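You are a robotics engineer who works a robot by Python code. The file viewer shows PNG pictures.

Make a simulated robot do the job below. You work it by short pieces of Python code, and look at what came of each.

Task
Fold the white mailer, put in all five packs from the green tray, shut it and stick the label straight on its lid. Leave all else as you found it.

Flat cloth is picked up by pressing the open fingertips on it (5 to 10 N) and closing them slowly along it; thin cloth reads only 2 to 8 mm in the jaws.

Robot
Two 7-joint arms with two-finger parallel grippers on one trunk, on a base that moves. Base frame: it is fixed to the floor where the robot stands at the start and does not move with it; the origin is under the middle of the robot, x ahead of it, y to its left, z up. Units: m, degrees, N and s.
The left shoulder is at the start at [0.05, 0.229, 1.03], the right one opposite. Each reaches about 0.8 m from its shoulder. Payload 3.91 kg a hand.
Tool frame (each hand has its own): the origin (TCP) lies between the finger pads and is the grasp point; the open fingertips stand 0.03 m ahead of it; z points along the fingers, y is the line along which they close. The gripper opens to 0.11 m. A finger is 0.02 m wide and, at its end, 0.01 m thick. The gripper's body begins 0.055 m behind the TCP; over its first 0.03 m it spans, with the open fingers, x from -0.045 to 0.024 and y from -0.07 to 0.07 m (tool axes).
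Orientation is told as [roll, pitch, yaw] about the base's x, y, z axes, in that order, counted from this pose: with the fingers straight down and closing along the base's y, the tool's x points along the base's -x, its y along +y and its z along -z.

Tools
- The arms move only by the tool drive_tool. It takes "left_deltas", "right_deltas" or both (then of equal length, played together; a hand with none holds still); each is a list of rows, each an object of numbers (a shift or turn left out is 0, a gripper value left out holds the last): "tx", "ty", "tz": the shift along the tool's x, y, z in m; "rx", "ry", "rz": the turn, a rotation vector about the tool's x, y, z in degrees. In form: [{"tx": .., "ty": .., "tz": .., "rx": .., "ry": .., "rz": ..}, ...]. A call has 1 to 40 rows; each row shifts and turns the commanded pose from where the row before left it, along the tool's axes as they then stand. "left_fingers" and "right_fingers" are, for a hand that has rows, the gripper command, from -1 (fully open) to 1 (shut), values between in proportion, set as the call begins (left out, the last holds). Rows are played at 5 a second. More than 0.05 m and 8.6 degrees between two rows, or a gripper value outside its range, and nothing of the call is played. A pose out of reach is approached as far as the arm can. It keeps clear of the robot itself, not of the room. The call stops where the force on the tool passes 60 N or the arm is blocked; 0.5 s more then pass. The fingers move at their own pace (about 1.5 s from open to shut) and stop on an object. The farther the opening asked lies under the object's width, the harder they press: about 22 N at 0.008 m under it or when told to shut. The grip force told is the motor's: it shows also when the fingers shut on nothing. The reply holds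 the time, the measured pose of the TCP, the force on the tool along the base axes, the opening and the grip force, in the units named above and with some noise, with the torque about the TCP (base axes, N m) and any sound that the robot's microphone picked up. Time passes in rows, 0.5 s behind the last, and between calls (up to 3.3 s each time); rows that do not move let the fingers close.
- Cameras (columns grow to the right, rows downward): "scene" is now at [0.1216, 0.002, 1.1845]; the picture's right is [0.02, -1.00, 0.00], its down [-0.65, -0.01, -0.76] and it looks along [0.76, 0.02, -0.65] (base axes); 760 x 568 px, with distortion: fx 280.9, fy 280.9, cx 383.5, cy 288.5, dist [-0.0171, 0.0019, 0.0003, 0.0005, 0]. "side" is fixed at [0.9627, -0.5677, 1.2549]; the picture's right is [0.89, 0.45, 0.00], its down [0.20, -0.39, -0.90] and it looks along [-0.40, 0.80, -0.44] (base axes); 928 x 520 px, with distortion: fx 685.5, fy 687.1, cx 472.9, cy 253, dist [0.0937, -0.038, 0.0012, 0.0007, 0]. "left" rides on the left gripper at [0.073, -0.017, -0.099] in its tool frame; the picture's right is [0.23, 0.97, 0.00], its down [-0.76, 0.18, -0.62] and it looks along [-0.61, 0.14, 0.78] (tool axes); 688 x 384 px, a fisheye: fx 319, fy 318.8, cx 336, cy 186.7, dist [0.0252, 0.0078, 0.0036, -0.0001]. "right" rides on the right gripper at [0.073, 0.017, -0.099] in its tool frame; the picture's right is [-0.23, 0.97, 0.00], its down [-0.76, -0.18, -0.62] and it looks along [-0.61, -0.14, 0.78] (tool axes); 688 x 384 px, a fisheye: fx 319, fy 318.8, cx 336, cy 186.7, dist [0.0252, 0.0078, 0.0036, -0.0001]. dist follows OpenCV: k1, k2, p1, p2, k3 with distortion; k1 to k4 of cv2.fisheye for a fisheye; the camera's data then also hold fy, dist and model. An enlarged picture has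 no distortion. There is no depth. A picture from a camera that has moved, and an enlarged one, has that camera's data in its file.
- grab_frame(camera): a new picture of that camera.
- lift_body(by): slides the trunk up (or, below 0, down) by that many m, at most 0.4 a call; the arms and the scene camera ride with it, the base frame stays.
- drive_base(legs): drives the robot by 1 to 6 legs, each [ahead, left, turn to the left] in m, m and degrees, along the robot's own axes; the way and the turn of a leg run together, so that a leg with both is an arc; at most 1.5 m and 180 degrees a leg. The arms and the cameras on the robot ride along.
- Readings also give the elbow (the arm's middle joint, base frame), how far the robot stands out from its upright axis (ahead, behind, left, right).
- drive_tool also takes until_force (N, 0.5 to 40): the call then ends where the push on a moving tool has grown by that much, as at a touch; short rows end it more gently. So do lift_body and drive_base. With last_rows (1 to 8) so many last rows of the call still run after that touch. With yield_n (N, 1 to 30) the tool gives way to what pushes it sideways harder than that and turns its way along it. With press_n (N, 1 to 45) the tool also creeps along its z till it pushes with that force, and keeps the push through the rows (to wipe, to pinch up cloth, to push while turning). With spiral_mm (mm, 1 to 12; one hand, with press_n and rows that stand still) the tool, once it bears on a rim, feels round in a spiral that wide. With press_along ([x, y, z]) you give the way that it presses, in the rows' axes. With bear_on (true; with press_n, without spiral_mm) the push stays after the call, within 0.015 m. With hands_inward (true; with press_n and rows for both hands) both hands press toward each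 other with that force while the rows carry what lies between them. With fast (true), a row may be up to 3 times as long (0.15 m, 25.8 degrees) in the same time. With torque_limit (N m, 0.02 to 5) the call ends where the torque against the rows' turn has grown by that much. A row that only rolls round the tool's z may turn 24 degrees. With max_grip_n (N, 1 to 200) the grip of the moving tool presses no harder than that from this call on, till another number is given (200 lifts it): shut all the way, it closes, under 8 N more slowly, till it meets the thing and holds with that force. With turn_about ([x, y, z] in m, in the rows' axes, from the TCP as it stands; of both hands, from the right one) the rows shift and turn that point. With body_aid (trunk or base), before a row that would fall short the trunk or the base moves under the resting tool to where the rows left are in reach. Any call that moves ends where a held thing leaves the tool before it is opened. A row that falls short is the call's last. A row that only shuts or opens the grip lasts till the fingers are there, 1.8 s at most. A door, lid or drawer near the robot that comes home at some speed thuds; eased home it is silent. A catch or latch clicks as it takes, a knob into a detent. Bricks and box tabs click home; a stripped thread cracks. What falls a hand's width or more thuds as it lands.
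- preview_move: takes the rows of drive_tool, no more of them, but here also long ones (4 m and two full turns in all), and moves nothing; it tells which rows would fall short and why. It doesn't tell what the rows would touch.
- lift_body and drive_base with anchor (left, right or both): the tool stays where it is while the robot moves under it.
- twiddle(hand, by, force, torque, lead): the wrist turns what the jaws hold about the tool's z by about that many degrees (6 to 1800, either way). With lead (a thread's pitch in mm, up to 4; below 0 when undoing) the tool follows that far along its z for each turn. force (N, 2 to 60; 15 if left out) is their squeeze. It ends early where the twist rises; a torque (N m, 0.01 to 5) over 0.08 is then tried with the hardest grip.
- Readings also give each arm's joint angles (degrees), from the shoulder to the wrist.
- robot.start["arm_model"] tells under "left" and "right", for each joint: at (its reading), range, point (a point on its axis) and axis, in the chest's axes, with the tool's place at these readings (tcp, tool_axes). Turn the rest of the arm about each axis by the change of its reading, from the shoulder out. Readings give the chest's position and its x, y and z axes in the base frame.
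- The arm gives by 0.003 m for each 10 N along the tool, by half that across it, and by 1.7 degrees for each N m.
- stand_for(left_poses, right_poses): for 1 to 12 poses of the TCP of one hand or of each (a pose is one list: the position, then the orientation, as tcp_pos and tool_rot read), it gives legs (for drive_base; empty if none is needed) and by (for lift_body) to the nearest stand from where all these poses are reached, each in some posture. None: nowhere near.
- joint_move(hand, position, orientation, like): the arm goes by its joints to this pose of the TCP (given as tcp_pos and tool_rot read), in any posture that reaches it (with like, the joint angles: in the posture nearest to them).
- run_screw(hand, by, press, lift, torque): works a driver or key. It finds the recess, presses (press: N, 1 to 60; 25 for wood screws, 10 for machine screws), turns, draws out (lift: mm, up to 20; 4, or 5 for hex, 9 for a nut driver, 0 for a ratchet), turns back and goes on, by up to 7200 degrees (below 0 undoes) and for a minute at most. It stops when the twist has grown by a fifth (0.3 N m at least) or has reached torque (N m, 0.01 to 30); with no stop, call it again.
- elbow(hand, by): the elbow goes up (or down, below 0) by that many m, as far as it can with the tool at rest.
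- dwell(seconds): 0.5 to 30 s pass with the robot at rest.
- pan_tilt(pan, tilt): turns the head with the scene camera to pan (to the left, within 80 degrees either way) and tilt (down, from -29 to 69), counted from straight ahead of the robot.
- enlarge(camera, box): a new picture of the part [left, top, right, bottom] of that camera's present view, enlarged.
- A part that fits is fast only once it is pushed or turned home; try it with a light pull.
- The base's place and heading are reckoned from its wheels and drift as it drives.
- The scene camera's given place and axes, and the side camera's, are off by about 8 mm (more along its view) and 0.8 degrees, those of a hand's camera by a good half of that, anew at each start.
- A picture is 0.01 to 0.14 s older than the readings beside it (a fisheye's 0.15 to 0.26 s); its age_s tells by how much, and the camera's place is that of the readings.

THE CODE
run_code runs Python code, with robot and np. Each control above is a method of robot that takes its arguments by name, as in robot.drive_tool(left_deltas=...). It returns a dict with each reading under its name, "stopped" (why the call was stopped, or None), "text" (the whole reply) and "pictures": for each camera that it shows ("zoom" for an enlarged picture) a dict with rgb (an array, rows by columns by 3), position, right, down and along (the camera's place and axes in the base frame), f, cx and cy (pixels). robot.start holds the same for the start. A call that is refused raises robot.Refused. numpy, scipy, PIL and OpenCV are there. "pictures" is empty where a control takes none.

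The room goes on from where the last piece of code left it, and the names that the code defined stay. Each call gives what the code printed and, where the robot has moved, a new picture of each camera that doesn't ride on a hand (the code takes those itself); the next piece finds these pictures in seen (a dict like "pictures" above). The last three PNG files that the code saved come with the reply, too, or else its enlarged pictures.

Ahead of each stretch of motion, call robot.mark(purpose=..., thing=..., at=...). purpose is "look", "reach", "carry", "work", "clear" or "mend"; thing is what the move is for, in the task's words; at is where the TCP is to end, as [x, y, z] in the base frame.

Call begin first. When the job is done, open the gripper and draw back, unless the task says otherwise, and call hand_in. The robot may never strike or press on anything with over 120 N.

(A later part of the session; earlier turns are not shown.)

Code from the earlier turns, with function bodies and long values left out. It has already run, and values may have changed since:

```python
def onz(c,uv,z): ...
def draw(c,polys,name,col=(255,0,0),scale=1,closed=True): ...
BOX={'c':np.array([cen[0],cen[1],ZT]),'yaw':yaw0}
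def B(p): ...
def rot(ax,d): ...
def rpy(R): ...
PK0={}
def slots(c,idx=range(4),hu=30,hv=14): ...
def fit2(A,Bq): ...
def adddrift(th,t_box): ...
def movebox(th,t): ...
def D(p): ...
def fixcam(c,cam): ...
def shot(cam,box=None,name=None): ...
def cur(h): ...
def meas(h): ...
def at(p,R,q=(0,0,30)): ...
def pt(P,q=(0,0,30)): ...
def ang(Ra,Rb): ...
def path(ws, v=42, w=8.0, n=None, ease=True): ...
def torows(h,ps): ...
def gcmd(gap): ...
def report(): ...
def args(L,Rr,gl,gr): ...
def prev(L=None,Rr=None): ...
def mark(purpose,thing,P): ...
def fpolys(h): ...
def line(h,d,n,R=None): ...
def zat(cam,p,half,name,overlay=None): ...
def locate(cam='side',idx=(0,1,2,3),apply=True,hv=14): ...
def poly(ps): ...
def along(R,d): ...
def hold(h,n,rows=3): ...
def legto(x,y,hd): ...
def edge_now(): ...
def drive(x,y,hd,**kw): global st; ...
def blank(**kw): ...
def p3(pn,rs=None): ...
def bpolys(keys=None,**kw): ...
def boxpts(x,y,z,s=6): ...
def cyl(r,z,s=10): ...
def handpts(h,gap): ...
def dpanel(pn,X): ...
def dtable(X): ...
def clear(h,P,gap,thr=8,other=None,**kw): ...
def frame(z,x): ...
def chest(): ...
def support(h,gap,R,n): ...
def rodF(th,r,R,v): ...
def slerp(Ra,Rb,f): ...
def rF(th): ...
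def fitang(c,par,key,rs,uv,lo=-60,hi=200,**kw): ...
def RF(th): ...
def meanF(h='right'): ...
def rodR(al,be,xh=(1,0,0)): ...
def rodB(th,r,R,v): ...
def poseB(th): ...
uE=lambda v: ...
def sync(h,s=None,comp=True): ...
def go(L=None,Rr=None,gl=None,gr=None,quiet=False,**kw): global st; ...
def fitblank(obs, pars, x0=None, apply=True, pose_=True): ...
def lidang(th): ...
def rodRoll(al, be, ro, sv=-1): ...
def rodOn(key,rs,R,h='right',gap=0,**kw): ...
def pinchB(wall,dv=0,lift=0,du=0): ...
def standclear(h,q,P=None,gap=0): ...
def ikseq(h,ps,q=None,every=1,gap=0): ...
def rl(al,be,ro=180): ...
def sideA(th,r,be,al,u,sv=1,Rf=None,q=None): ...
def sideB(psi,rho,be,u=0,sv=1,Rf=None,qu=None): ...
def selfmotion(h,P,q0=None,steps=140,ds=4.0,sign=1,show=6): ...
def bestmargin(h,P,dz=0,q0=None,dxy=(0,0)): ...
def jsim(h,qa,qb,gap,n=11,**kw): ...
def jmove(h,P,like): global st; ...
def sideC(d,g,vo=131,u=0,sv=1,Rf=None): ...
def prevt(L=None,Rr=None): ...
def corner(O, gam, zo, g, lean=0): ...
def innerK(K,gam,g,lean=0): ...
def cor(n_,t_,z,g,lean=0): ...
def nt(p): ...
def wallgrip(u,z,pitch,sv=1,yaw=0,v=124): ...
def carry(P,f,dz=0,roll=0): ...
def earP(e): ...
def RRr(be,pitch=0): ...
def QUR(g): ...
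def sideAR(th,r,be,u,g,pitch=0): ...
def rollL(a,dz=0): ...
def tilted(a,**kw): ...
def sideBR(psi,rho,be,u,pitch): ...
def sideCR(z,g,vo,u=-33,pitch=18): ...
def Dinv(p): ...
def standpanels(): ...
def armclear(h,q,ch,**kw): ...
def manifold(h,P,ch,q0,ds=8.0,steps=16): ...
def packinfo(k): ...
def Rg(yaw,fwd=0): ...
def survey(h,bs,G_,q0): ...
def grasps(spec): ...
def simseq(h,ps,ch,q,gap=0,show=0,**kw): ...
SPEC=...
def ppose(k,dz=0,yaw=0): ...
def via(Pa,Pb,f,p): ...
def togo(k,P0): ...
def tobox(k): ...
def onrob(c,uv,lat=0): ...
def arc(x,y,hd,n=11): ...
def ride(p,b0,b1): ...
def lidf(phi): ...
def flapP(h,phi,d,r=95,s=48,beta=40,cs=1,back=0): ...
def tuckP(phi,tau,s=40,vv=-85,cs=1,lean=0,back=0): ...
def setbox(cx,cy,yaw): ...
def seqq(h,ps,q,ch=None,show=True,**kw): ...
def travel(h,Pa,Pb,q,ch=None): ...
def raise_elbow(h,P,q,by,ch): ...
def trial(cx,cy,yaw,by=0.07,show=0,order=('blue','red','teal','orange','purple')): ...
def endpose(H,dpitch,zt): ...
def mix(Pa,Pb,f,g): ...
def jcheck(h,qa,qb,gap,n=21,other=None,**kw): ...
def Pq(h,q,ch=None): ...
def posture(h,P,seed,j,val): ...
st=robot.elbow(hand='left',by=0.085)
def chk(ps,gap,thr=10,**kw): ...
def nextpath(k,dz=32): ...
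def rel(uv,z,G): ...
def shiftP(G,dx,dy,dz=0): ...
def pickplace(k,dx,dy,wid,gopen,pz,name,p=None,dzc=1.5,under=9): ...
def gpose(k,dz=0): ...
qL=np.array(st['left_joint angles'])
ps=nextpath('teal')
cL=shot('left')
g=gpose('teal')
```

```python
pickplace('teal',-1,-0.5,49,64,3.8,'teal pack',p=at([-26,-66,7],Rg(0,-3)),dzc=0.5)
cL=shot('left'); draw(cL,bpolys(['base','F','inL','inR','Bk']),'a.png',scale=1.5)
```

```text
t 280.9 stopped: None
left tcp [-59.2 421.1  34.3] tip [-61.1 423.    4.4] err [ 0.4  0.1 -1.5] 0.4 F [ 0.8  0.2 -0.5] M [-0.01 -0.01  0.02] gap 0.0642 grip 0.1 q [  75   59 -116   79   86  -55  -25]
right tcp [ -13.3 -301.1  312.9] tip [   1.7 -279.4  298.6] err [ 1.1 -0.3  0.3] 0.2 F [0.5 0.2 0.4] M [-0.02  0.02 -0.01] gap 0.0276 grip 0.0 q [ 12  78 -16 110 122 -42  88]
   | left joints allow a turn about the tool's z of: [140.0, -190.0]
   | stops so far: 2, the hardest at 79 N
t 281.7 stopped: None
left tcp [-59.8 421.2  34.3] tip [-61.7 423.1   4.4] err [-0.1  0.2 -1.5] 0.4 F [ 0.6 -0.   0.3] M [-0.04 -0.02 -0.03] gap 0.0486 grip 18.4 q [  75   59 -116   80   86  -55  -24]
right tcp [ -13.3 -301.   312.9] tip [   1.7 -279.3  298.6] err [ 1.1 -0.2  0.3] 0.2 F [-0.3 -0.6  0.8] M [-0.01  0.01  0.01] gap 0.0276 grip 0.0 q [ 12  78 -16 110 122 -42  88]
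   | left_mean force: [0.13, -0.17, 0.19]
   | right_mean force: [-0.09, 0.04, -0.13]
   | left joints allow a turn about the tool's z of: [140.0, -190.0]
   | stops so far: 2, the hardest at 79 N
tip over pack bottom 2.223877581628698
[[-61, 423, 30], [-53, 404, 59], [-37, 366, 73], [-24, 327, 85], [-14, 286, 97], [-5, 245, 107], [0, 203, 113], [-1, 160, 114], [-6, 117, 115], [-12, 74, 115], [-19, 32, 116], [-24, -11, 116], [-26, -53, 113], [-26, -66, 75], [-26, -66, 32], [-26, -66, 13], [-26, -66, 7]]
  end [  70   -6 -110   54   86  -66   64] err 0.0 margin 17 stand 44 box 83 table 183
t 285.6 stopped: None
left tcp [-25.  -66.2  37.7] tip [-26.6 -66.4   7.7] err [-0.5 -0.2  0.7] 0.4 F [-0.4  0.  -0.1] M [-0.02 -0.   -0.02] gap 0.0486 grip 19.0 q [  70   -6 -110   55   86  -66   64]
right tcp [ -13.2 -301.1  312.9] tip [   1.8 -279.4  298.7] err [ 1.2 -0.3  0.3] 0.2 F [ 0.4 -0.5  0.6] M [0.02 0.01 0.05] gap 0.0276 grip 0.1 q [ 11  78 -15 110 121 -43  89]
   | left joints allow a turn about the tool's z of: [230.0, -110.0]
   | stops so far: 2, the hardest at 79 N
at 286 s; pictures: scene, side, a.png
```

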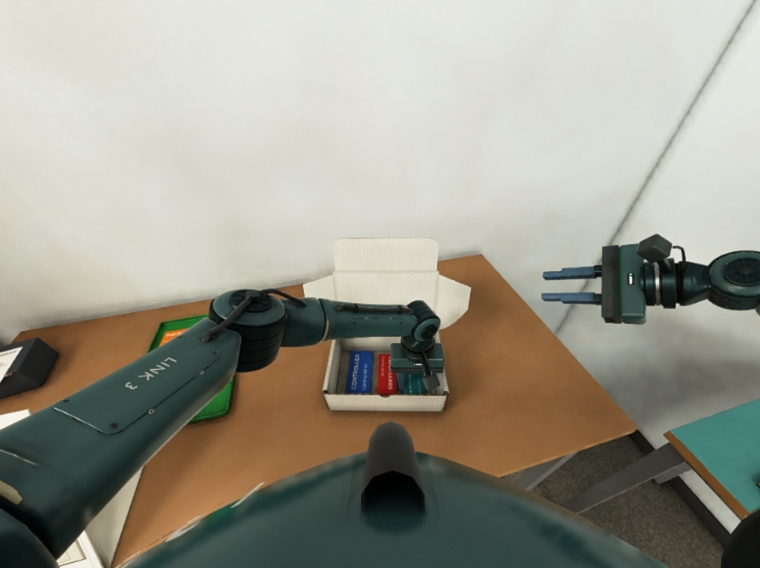

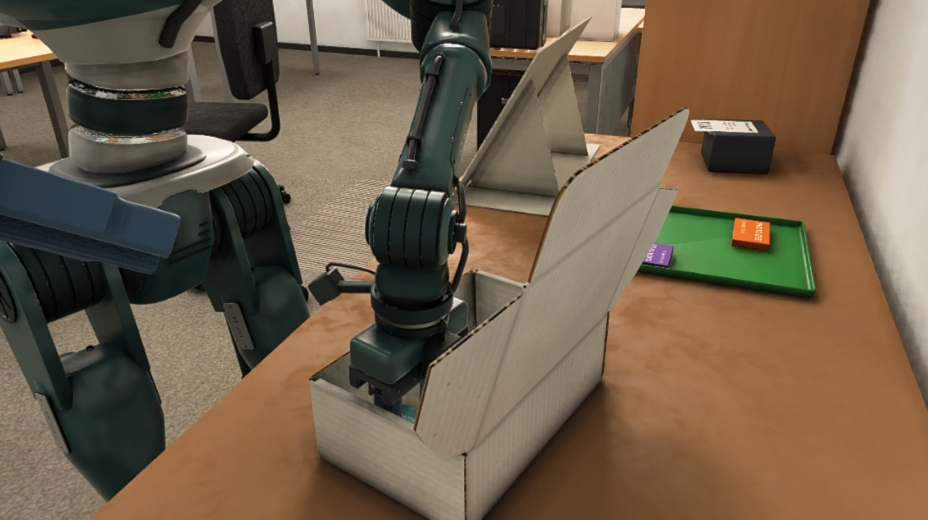

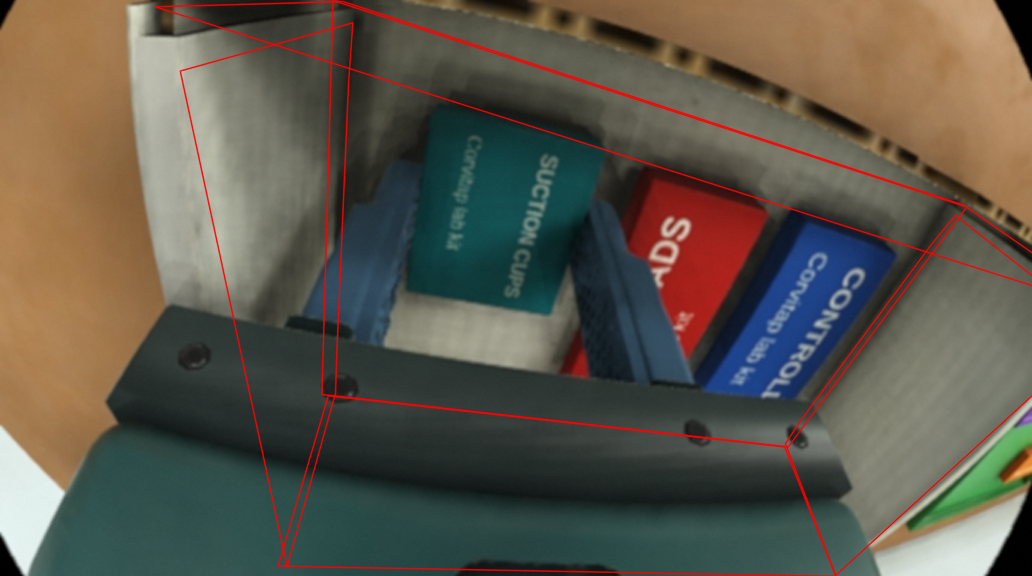

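```python
qL=np.array(st['left_joint angles'])
ps=nextpath('purple'); chk(ps,56); q=simseq('left',ps+[gpose('purple',15),gpose('purple')],chest(),qL,gap=56); print([np.round(pt(P)).astype(int).tolist() for P in ps])
mark('reach','purple pack',gpose('purple')); go([cur('left')]+ps,None,56)
cL=shot('left'); draw(cL,[D(PK0[k]) for k in ('purple','orange')],'a.png',scale=1.5)
cS=shot('scene',[315,335,455,425],'b.png')
```

```text
[-26. -66.  30.] ['f-/inR 9']
  end [  71   49 -108   55   99  -56  -69] err 0.0 margin 18 stand 49 box 89 table 181
[[-26, -66, 30], [-26, -66, 73], [-27, -56, 111], [-27, -14, 116], [-23, 28, 116], [-19, 70, 115], [-13, 112, 115], [-8, 155, 114], [-4, 197, 114], [0, 239, 109], [3, 280, 101], [7, 320, 90], [10, 358, 79], [15, 393, 64], [19, 427, 45], [22, 442, 36]]
t 289.6 stopped: None
left tcp [ 19.9 443.3  66. ] tip [ 19.9 443.1  36. ] err [-1.8  1.6 -0.5] 0.4 F [ 0.7 -0.  -0.5] M [-0.02 -0.   -0.01] gap 0.0557 grip 0.1 q [  75   52 -109   59   98  -59  -68]
right tcp [ -13.2 -301.1  312.7] tip [   1.8 -279.4  298.4] err [ 1.2 -0.3  0.1] 0.3 F [-0.7 -0.9  0.6] M [0.   0.   0.02] gap 0.0276 grip 0.1 q [ 11  78 -15 110 121 -42  89]
   | left joints allow a turn about the tool's z of: [100.0, -240.0]
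   | stops so far: 2, the hardest at 79 N
at 290 s; pictures: scene, side, a.png, b.png
```

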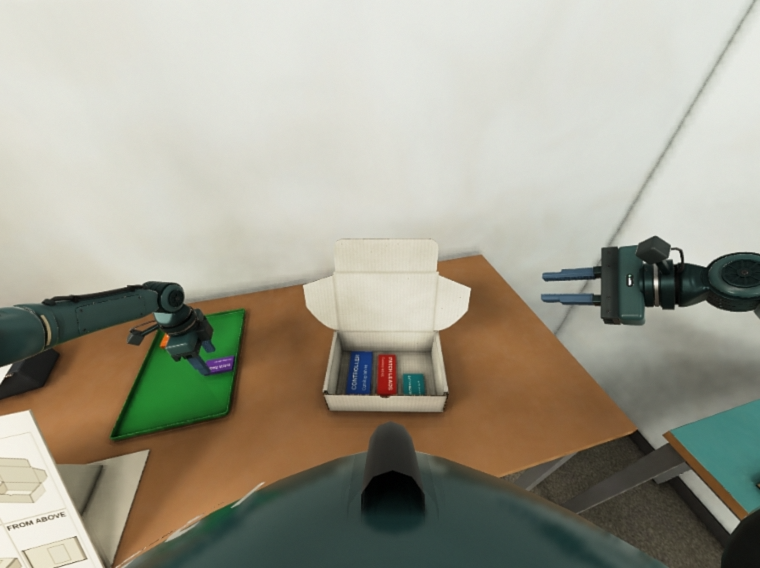

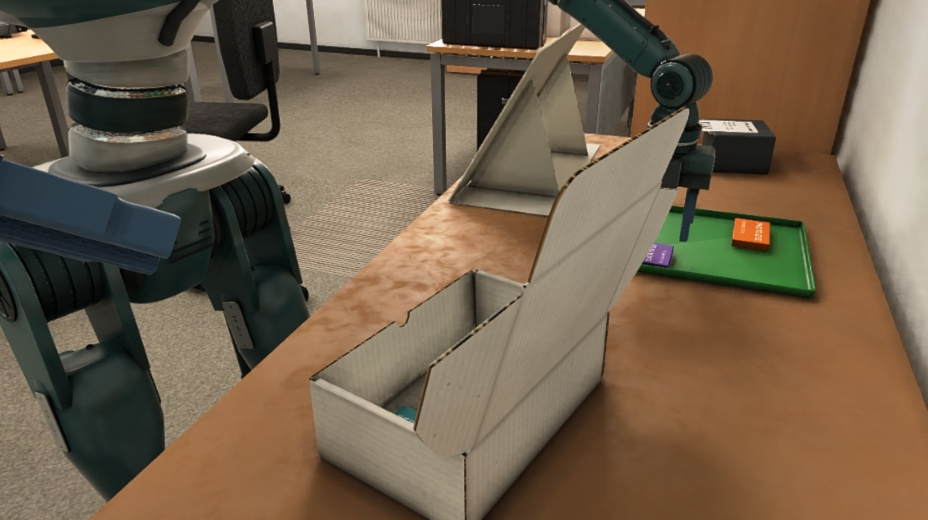

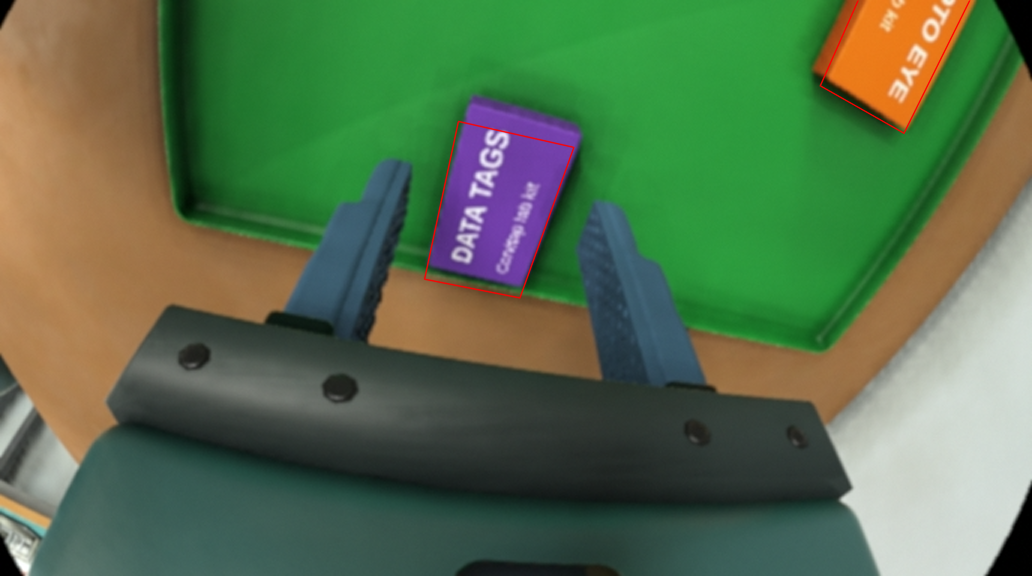

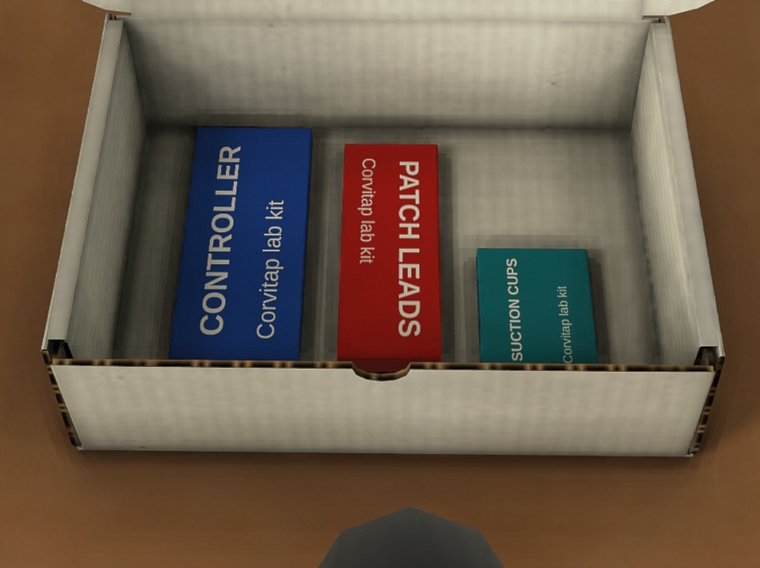

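```python
g=gpose('purple')
for uv in((466,113),(578,137),(521,287),(429,268)): print('pack',rel(uv,0.8135,g))
for uv in((477,248),(587,249),(344,144),(438,145),(196,127),(312,128)): print(np.round(B(np.ravel(onz(cS,uv,0.7998+0.015))),1))
for uv in((146,124),(634,128)): print('floor',np.round(B(np.ravel(onz(cS,uv,0.7998+0.003))),1))
cz=shot('left',[250,40,420,210],'a.png')
```

```text
pack [-22.6 -16.7]
pack [-22.9  21.3]
pack [44.7 18.6]
pack [ 43.6 -19.6]
[  5.4 -41.1  15. ]
[  5.4 -90.7  15. ]
[60.9 20.8 15. ]
[ 60.7 -24.3  15. ]
[70.1 93.  15. ]
[70.  36.6 15. ]
floor [ 80.3 120.1   3. ]
floor [  80.  -121.3    3. ]
at 290 s; pictures: a.png
```

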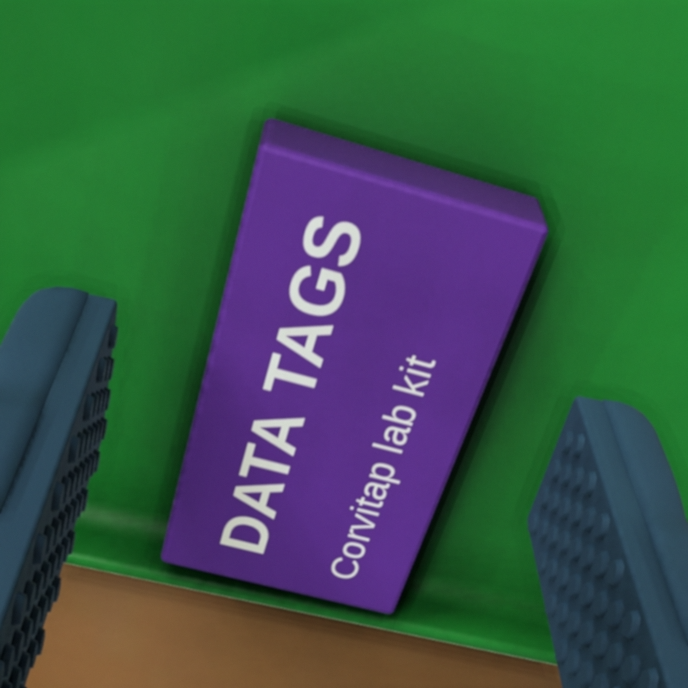

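```python
SPEC['purple']=(-92,0,-15,(42,-66,3))
pickplace('purple',-2,0.5,38.5,56,3.3,'purple pack',p=at([30.5,-66,7],Rg(0,0)),dzc=1.0)
cL=shot('left'); draw(cL,bpolys(['base']),'a.png',scale=1.5); cS=shot('scene',[315,335,455,425],'b.png')
```

```text
t 290.7 stopped: None
left tcp [ 22.8 445.4  35. ] tip [ 22.8 445.4   5. ] err [ 0.7  1.6 -0.5] 0.1 F [0.2 0.6 0.4] M [ 0.03  0.   -0.02] gap 0.0557 grip 0.1 q [  70   48 -107   53   99  -56  -73]
right tcp [ -13.3 -301.1  313. ] tip [   1.7 -279.4  298.8] err [ 1.1 -0.3  0.4] 0.2 F [-0.6 -0.1 -0.3] M [0.02 0.01 0.  ] gap 0.0276 grip 0.0 q [ 11  78 -15 110 121 -42  89]
   | left joints allow a turn about the tool's z of: [100.0, -250.0]
   | stops so far: 2, the hardest at 79 N
t 291.4 stopped: None
left tcp [ 21.9 444.5  35.2] tip [ 21.8 444.5   5.2] err [-0.3  0.6 -0.3] 0.2 F [-0.6  1.2 -0.2] M [0. 0. 0.] gap 0.0385 grip 19.7 q [  70   48 -107   53   99  -56  -72]
right tcp [ -13.3 -301.1  312.9] tip [   1.7 -279.4  298.7] err [ 1.1 -0.3  0.3] 0.2 F [-0.2  0.4  0.1] M [-0.04 -0.02  0.  ] gap 0.0276 grip 0.0 q [ 11  78 -15 110 121 -42  89]
   | left_mean force: [-0.07, 0.05, -0.16]
   | right_mean force: [0.07, 0.35, 0.02]
   | left joints allow a turn about the tool's z of: [100.0, -250.0]
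   | stops so far: 2, the hardest at 79 N
tip over pack bottom 3.000045692601371
[[22, 444, 28], [21, 436, 52], [17, 408, 66], [12, 372, 77], [8, 337, 86], [5, 302, 96], [3, 264, 105], [1, 225, 111], [0, 185, 114], [3, 145, 115], [9, 104, 115], [16, 64, 116], [24, 23, 116], [29, -17, 116], [30, -57, 110], [30, -66, 73], [30, -66, 32], [30, -66, 13], [30, -66, 7]]
  end [  68  -13 -107   34   87  -66   50] err 0.0 margin 10 stand 59 box 40 table 183
t 295.5 stopped: None
left tcp [ 30.2 -63.3  40.3] tip [ 30.  -63.4  10.3] err [-0.3  2.7  3. ] 0.4 F [-1.1  0.7  9.5] M [ 0.05  0.17 -0.04] gap 0.0385 grip 20.5 q [  68  -13 -107   34   88  -66   50]
right tcp [ -15.5 -301.4  312.8] tip [  -0.5 -279.7  298.5] err [-1.2 -0.6  0.2] 0.3 F [-0.1 -0.1 -0.6] M [ 0.02 -0.02  0.03] gap 0.0276 grip 0.1 q [ 11  77 -15 110 121 -42  88]
   | left joints allow a turn about the tool's z of: [220.0, -120.0]
   | stops so far: 2, the hardest at 79 N
at 296 s; pictures: scene, side, a.png, b.png
```

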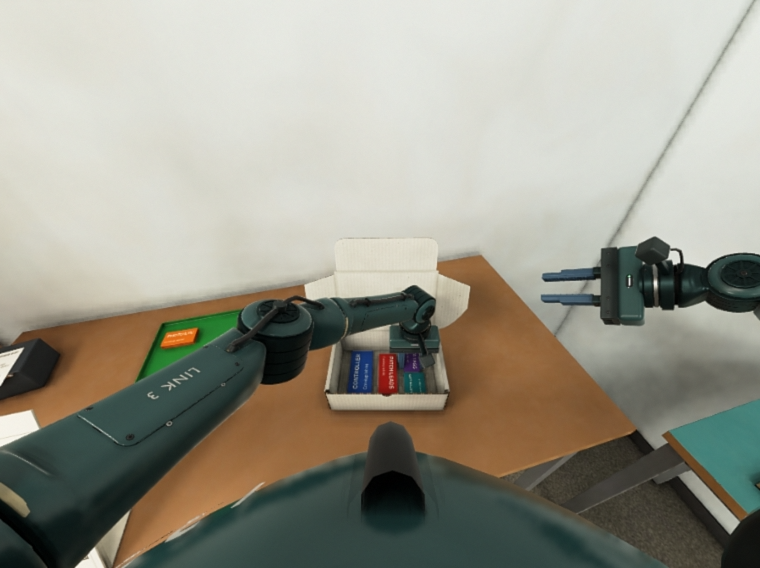

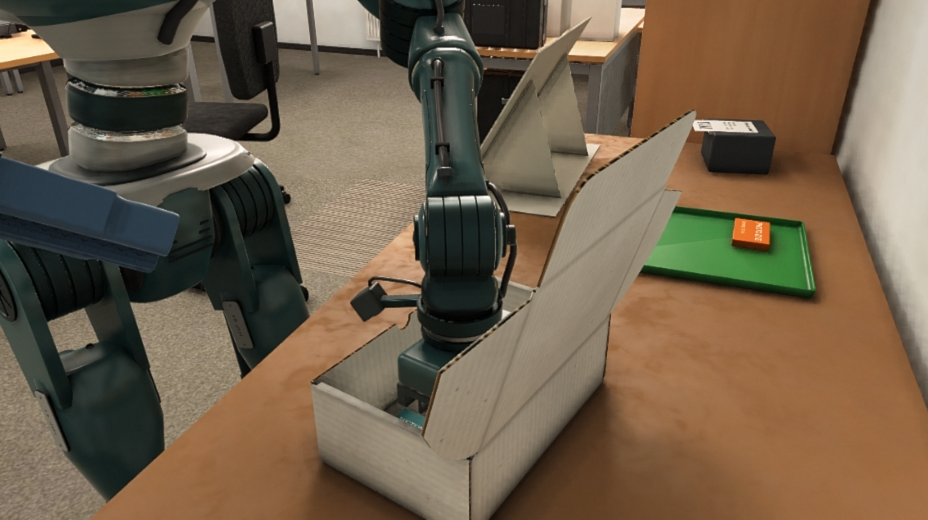

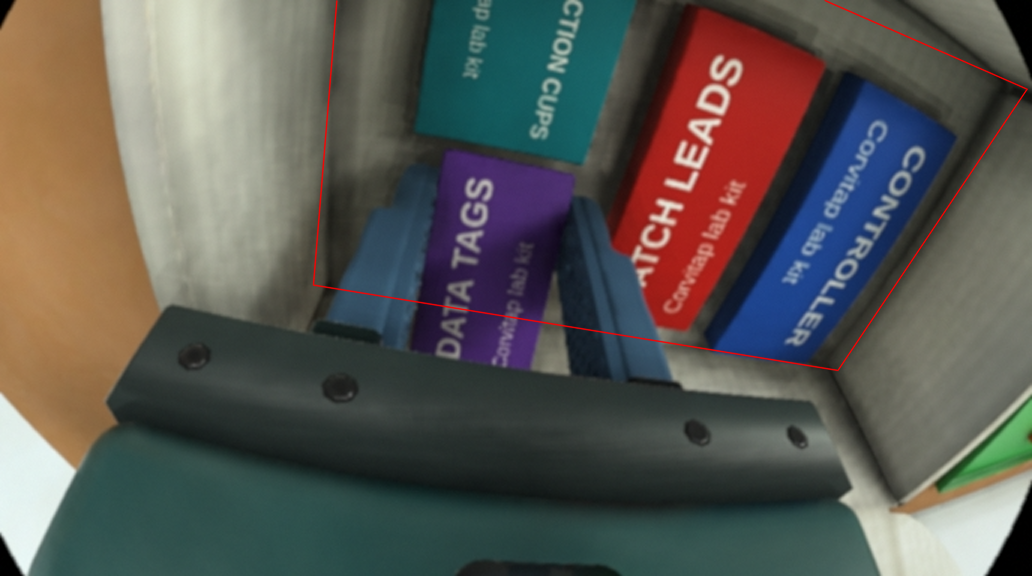

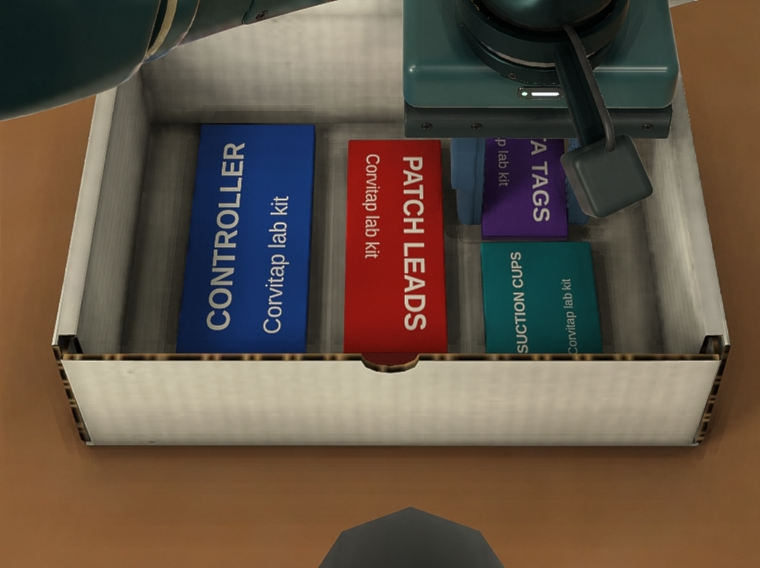

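```python
cz=shot('left',[240,70,430,260],'a.png')
def pair(c,a,b,w,sc=1.5):
    best=None
    for z in np.arange(0.800,0.87,0.0005):
        p=np.ravel(onz(c,(np.array(a)+.5)/sc-.5,z)); q=np.ravel(onz(c,(np.array(b)+.5)/sc-.5,z)); d=abs(abs((B(p)-B(q))[1])-w)
        if best is None or d<best[0]: best=(d,np.round(B(p),1),np.round(B(q),1))
    return best
print(pair(cL,(444,152),(575,175),38.5)); print(pair(cL,(410,350),(531,368),38.5)); print(pair(cL,(416,131),(584,163),48.6))
obs=[(cS,'F',(82.5,124.5),(60,354)),(cS,'F',(82.5,-124.5),(721,358)),(cS,'F',(0,124.5),(88,441)),(cS,'F',(0,-124.5),(698,444))]
fitblank(obs,[],apply=False)
```

```text
(np.float64(0.01391045712267669), array([ 12.8, -84.6,  11.7]), array([ 11.4, -46.1,  11.7]))
(np.float64(0.04590938883326601), array([ 67.7, -84.3,  37.7]), array([ 66.9, -45.8,  37.7]))
(np.float64(0.06653741937284252), array([  7.8, -93.4,  12.2]), array([  6.8, -44.9,  12.2]))
[ 3.9 -2.2  0.3] {} res mm [ 1.6  0.7 -0.8  0.4  3.2  0.1 -3.9  0.4]
at 296 s; pictures: a.png
```

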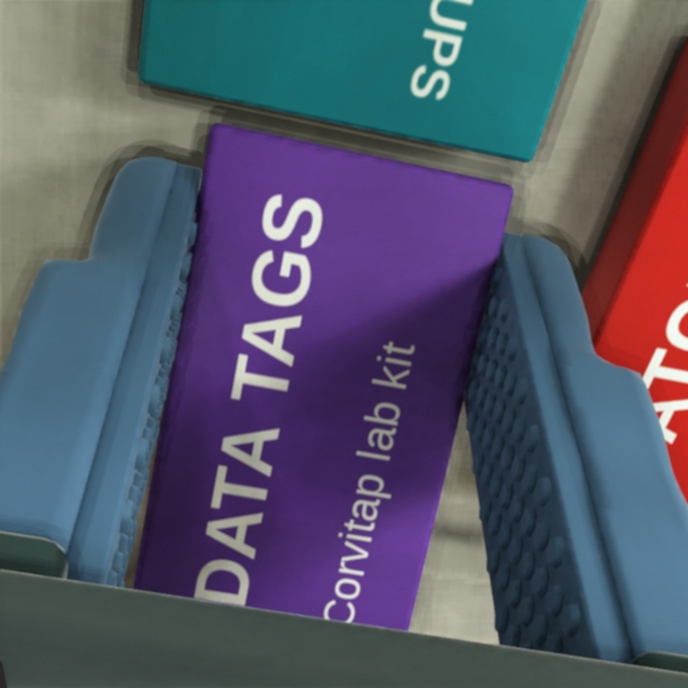

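```python
P=cur('left'); a=shiftP(P,0,0,3.8); b=shiftP(P,-3.5,0,3.8)
mark('mend','purple pack',b); go([a,b])
fitblank(obs,[],apply=True); print(BOX)
cz=shot('left',[240,70,430,260],'a.png')
```

```text
t 296.2 stopped: None
left tcp [ 27.3 -64.7  39.4] tip [ 27.2 -64.8   9.4] err [ 0.3  1.3 -1.7] 0.2 F [ 0.4 -0.1  0.7] M [-0.04  0.    0.  ] gap 0.0385 grip 19.8 q [  68  -12 -108   37   87  -66   52]
right tcp [ -14.2 -300.3  313.9] tip [   0.8 -278.5  299.7] err [0.2 0.5 1.3] 0.2 F [0.1 0.1 1.1] M [-0.    0.01  0.01] gap 0.0276 grip 0.1 q [ 11  77 -15 110 121 -42  88]
   | left joints allow a turn about the tool's z of: [220.0, -120.0]
   | stops so far: 2, the hardest at 79 N
[ 3.9 -2.2  0.3] {} res mm [ 1.6  0.7 -0.8  0.4  3.2  0.1 -3.9  0.4]
{'c': array([ 0.7199, -0.0803,  0.7998]), 'yaw': np.float64(-7.784722214513124)}
at 296 s; pictures: scene, side, a.png
```

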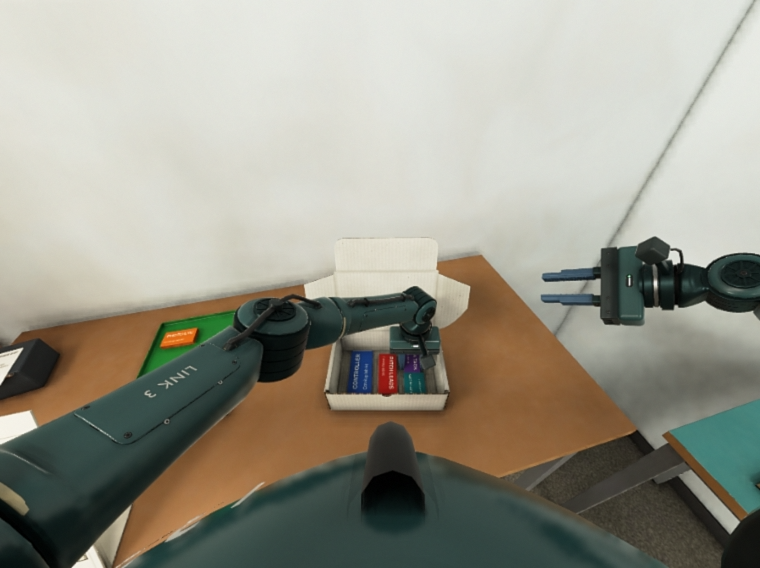

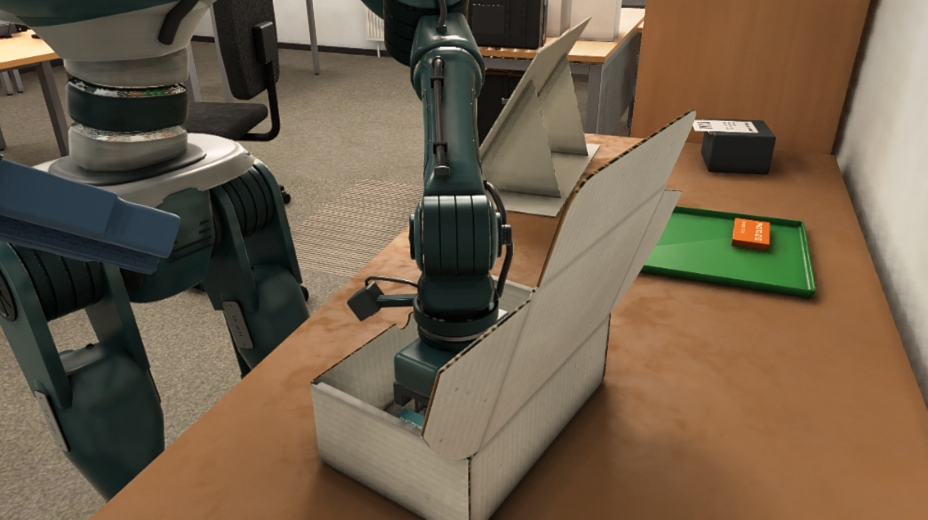

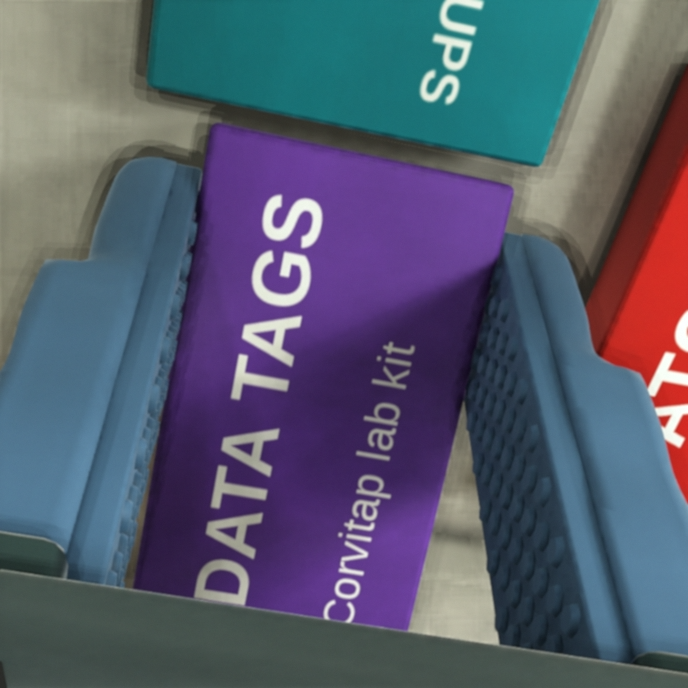

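```python
c=shot('scene',[140,305,230,365]); draw(c,[D(PK0['orange'])],'a.png')
c2=shot('side',[715,200,815,265]); draw(c2,[D(PK0['orange'])],'b.png')
```

```text
at 296 s; pictures: a.png, b.png
```

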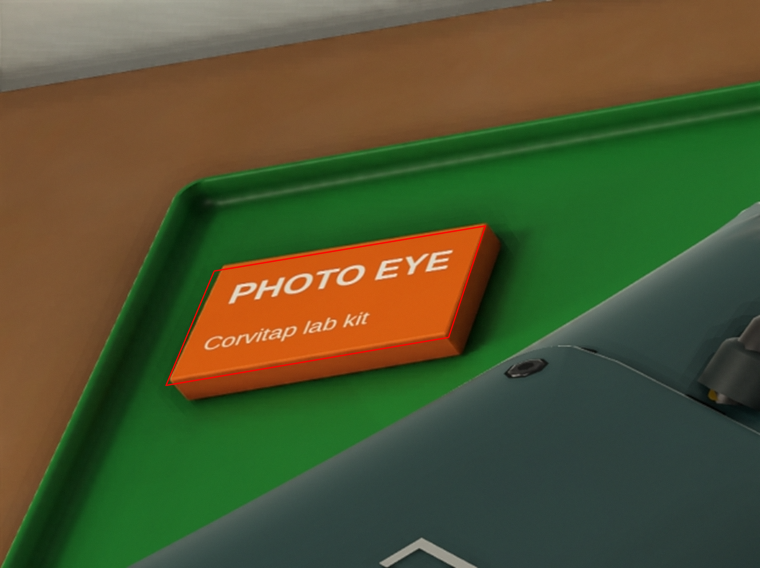

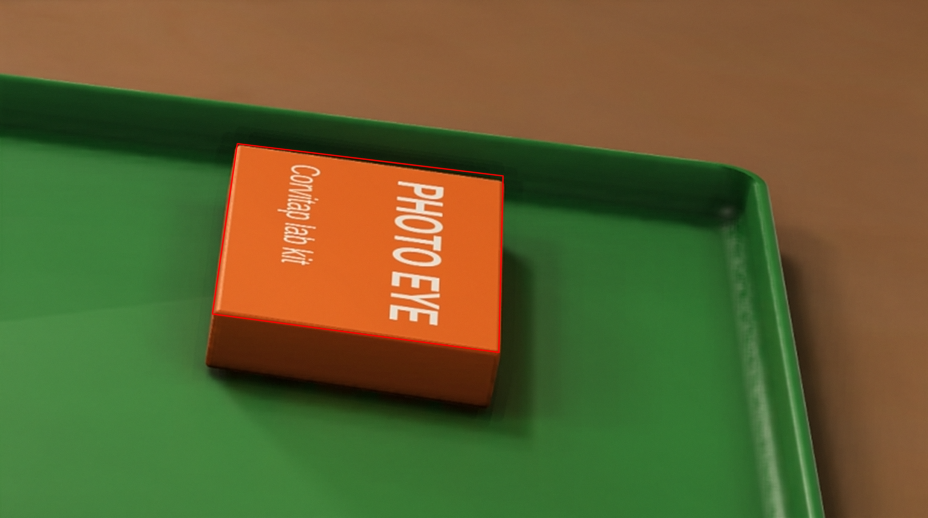

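```python
SPEC['orange']=(0,27,-11,(36,32,15)); g=gpose('orange')
def relc(c,uv,z,G):
    p=B(np.ravel(onz(c,np.array(uv,float),z))); d=p-pt(G); a=np.arctan2(G[1][1,1],G[1][0,1]); ey=np.array([np.cos(a),np.sin(a),0]); ex=np.cross(ey,[0,0,1]); return np.round([d@ex,d@ey],1)
for uv in((170,381),(223,264),(487,224),(448,335)): print('pack',relc(c,uv,0.8143,g))
for z in(0.810,0.814): print('rim',z,[relc(c,uv,z,g).tolist() for uv in((180,200),(110,345),(30,520))],[relc(c2,uv,z,g).tolist() for uv in((240,104),(500,136))])
qL=np.array(st['left_joint angles']); ch=chest()
for fw,du,dy in((24,-12,0),(26,-12,0),(28,-12,0),(26,-12,8),(30,-12,0)):
    SPEC['orange']=(dy,fw,du,(36,32,15)); print(fw,du,dy); ps=nextpath('orange'); q=simseq('left',ps+[gpose('orange',15),gpose('orange')],ch,qL,gap=100)
```

```text
pack [-11.7  41.7]
pack [38.9 40.8]
pack [ 35.2 -43.7]
pack [-14.4 -42.8]
rim 0.81 [[80.1, 68.9], [14.2, 69.9], [-56.0, 69.7]] [[-12.0, 74.2], [37.5, 74.5]]
rim 0.814 [[75.6, 65.5], [10.2, 66.6], [-59.6, 66.3]] [[-12.4, 64.0], [36.7, 64.4]]
24 -12 0
  end [ 60  36 -90   8 116 -41 -24] err 5.2 margin 6 stand 34 box 54 table 166
26 -12 0
  end [ 59  37 -89   8 117 -39 -26] err 1.3 margin 6 stand 25 box 54 table 163
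28 -12 0
  end [ 59  42 -91  19 115 -34 -19] err 0.1 margin 13 stand 16 box 54 table 159
26 -12 8
  end [ 61  40 -95  18 109 -35  -4] err 0.1 margin 13 stand 27 box 54 table 163
30 -12 0
  end [ 59  45 -93  25 114 -30 -16] err 0.1 margin 13 stand 9 box 54 table 156
at 296 s; pictures: none, as the robot has not moved
```

```python
SPEC['orange']=(3,26.5,-14,(29,32,15)); qL=np.array(st['left_joint angles'])
P=cur('left'); t=pt(P); g=gpose('orange'); gq=at(pt(gpose('orange'))+[-45,-50,52],g[1]); tg=pt(gq)
ws=[P,at([t[0]-4,t[1],98],P[1]),via(P,g,0.04,[t[0]-8,t[1]+22,116]),via(P,g,0.4,[0,185,116]),via(P,g,0.8,[0.45*tg[0],400,88]),gq]
ps=path(ws,v=44); chk(ps,50); print([np.round(pt(P)).astype(int).tolist() for P in ps])
q=simseq('left',ps+path([gq,gpose('orange',20),g],v=20),chest(),qL,gap=100,show=3)
print(clear('left',ppose('orange'),92,thr=14))
mark('reach','orange pack',g); go([cur('left')]+ps,None,50)
cL=shot('left'); draw(cL,[D(PK0['orange'])],'a.png',scale=1.5); cS=shot('scene',[315,335,455,425],'b.png')
```

```text
[[23, -64, 34], [21, -64, 75], [17, -54, 111], [12, -14, 116], [7, 27, 116], [4, 68, 116], [1, 108, 116], [0, 150, 116], [0, 191, 116], [2, 232, 114], [6, 273, 109], [11, 313, 103], [17, 354, 96], [23, 394, 89], [30, 434, 82], [39, 474, 74], [49, 513, 65], [54, 530, 61]]
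    0 [ 23 -64  34] [  72  -10 -107   43   87  -68   55] [  0  13 276  54 210]
    3 [ 12 -14 116] [  83    6 -106   72   86  -72   69] [  0  29 242  93 292]
    6 [  1 108 116] [  87   27 -110   94   77  -67   75] [  0  37 174 121 290]
    9 [  2 232 114] [  89   47 -114  102   69  -62   72] [  0  33 137 156 284]
    12 [ 17 354  96] [  87   60 -117   98   64  -51   63] [  0  30  94 195 260]
    15 [ 39 474  74] [  83   65 -118   82   70  -37   48] [  0  29  55 266 231]
    18 [ 60 537  61] [  78   62 -115   65   85  -30   31] [  0  32  49 309 214]
    21 [ 91 572  46] [  69   53 -106   42  103  -33    6] [  0  40  42 328 199]
    24 [ 99 580   9] [ 60  42 -96  19 114 -35 -13] [  0  17  21 320 162]
  end [ 60  42 -96  19 114 -35 -13] err 0.0 margin 13 stand 21 box 54 table 162
[]
t 300.7 stopped: None
left tcp [ 41.2 530.5  86.4] tip [ 53.9 534.6  59.5] err [ 0.5  4.3 -1.4] 0.2 F [0.5 0.6 0.2] M [-0.    0.03  0.02] gap 0.0497 grip 0.1 q [  80   63 -118   67   84  -30   33]
right tcp [ -19.8 -298.1  313.9] tip [  -4.7 -276.4  299.7] err [0.2 0.4 1.3] 0.2 F [ 0.  -0.1  0.5] M [-0.02 -0.02  0.02] gap 0.0276 grip 0.0 q [ 11  78 -15 110 121 -43  89]
   | left joints allow a turn about the tool's z of: [200.0, -140.0]
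   | stops so far: 2, the hardest at 79 N
at 301 s; pictures: scene, side, a.png, b.png
```

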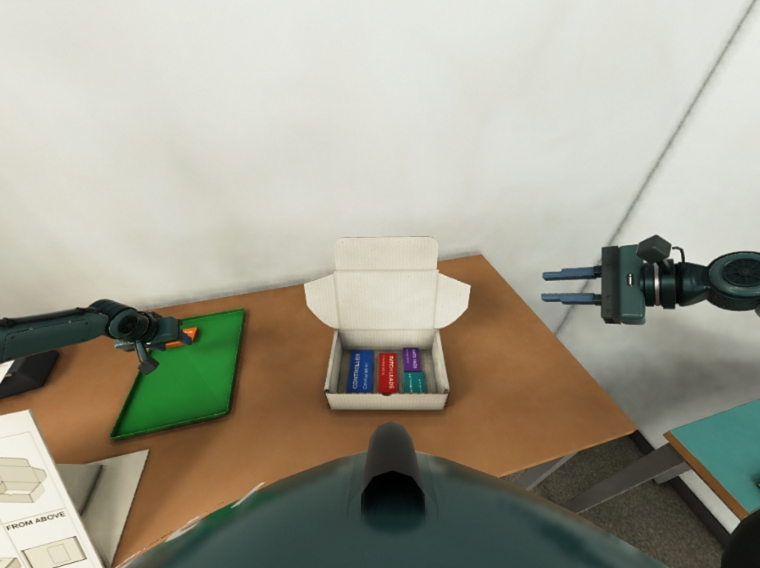

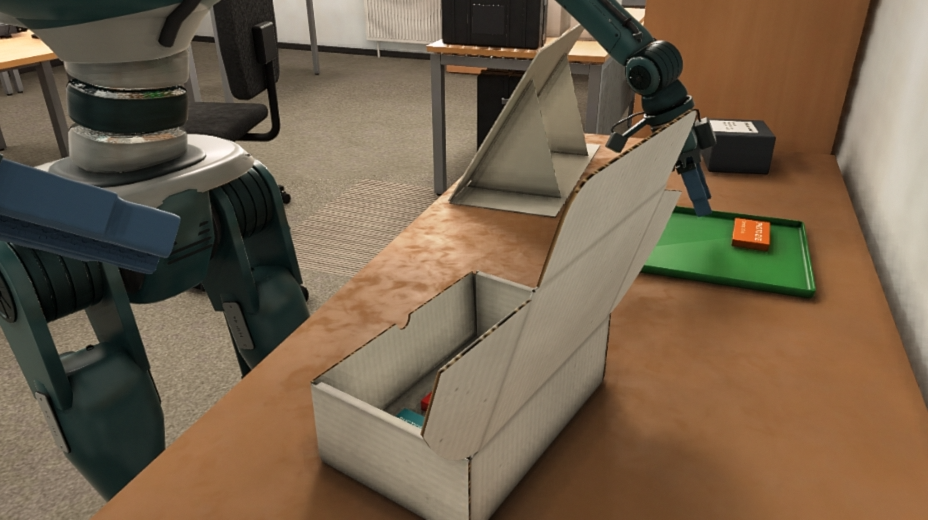

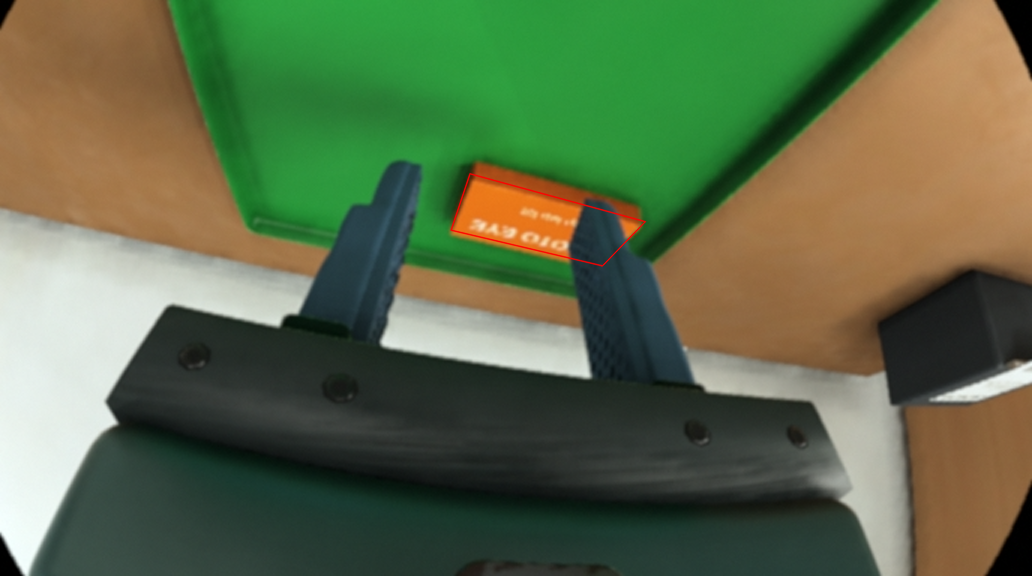

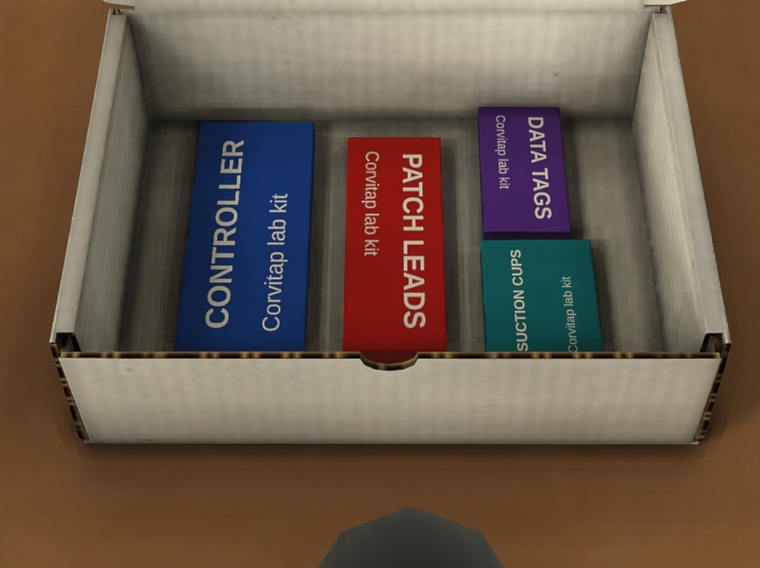

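```python
g=shiftP(gpose('orange'),0,-1.5,1.0)
ps=path([cur('left'),shiftP(g,-10,-8,32),shiftP(g,-3,0,15),g],v=15); print([np.round(pt(P)).astype(int).tolist() for P in ps])
simseq('left',ps,chest(),np.array(st['left_joint angles']),gap=102); r=prevt(ps); assert 'every row' in r['text']
go(ps,None,102); print(armclear('left',np.array(st['left_joint angles']),chest()),st['chest position'])
cL=shot('left'); draw(cL,[D(PK0['orange'])],'a.png',scale=1.5)
```

```text
[[59, 535, 61], [70, 544, 59], [79, 552, 54], [87, 561, 48], [93, 570, 40], [95, 577, 29], [98, 579, 16], [99, 579, 10]]
  end [ 61  43 -99  23 114 -34 -10] err 0.0 margin 21 stand 21 box 307 table 163
preview: every row is in reach
t 302.7 stopped: None
left tcp [ 84.  574.5  35.3] tip [ 96.6 578.6   8.4] err [-2.3 -0.3 -1.5] 0.3 F [-0.6  0.  -0.9] M [0.01 0.04 0.  ] gap 0.1022 grip 0.0 q [ 61  43 -98  22 114 -34 -10]
right tcp [ -19.8 -298.1  314. ] tip [  -4.7 -276.4  299.8] err [0.2 0.4 1.4] 0.2 F [-1.1 -0.2 -0.3] M [ 0.02 -0.01  0.05] gap 0.0276 grip 0.1 q [ 11  78 -15 110 121 -43  89]
   | left joints allow a turn about the tool's z of: [160.0, -190.0]
   | stops so far: 2, the hardest at 79 N
(21, 321, 164) [0.2403, -0.0184, 1.2692]
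at 303 s; pictures: scene, side, a.png
```

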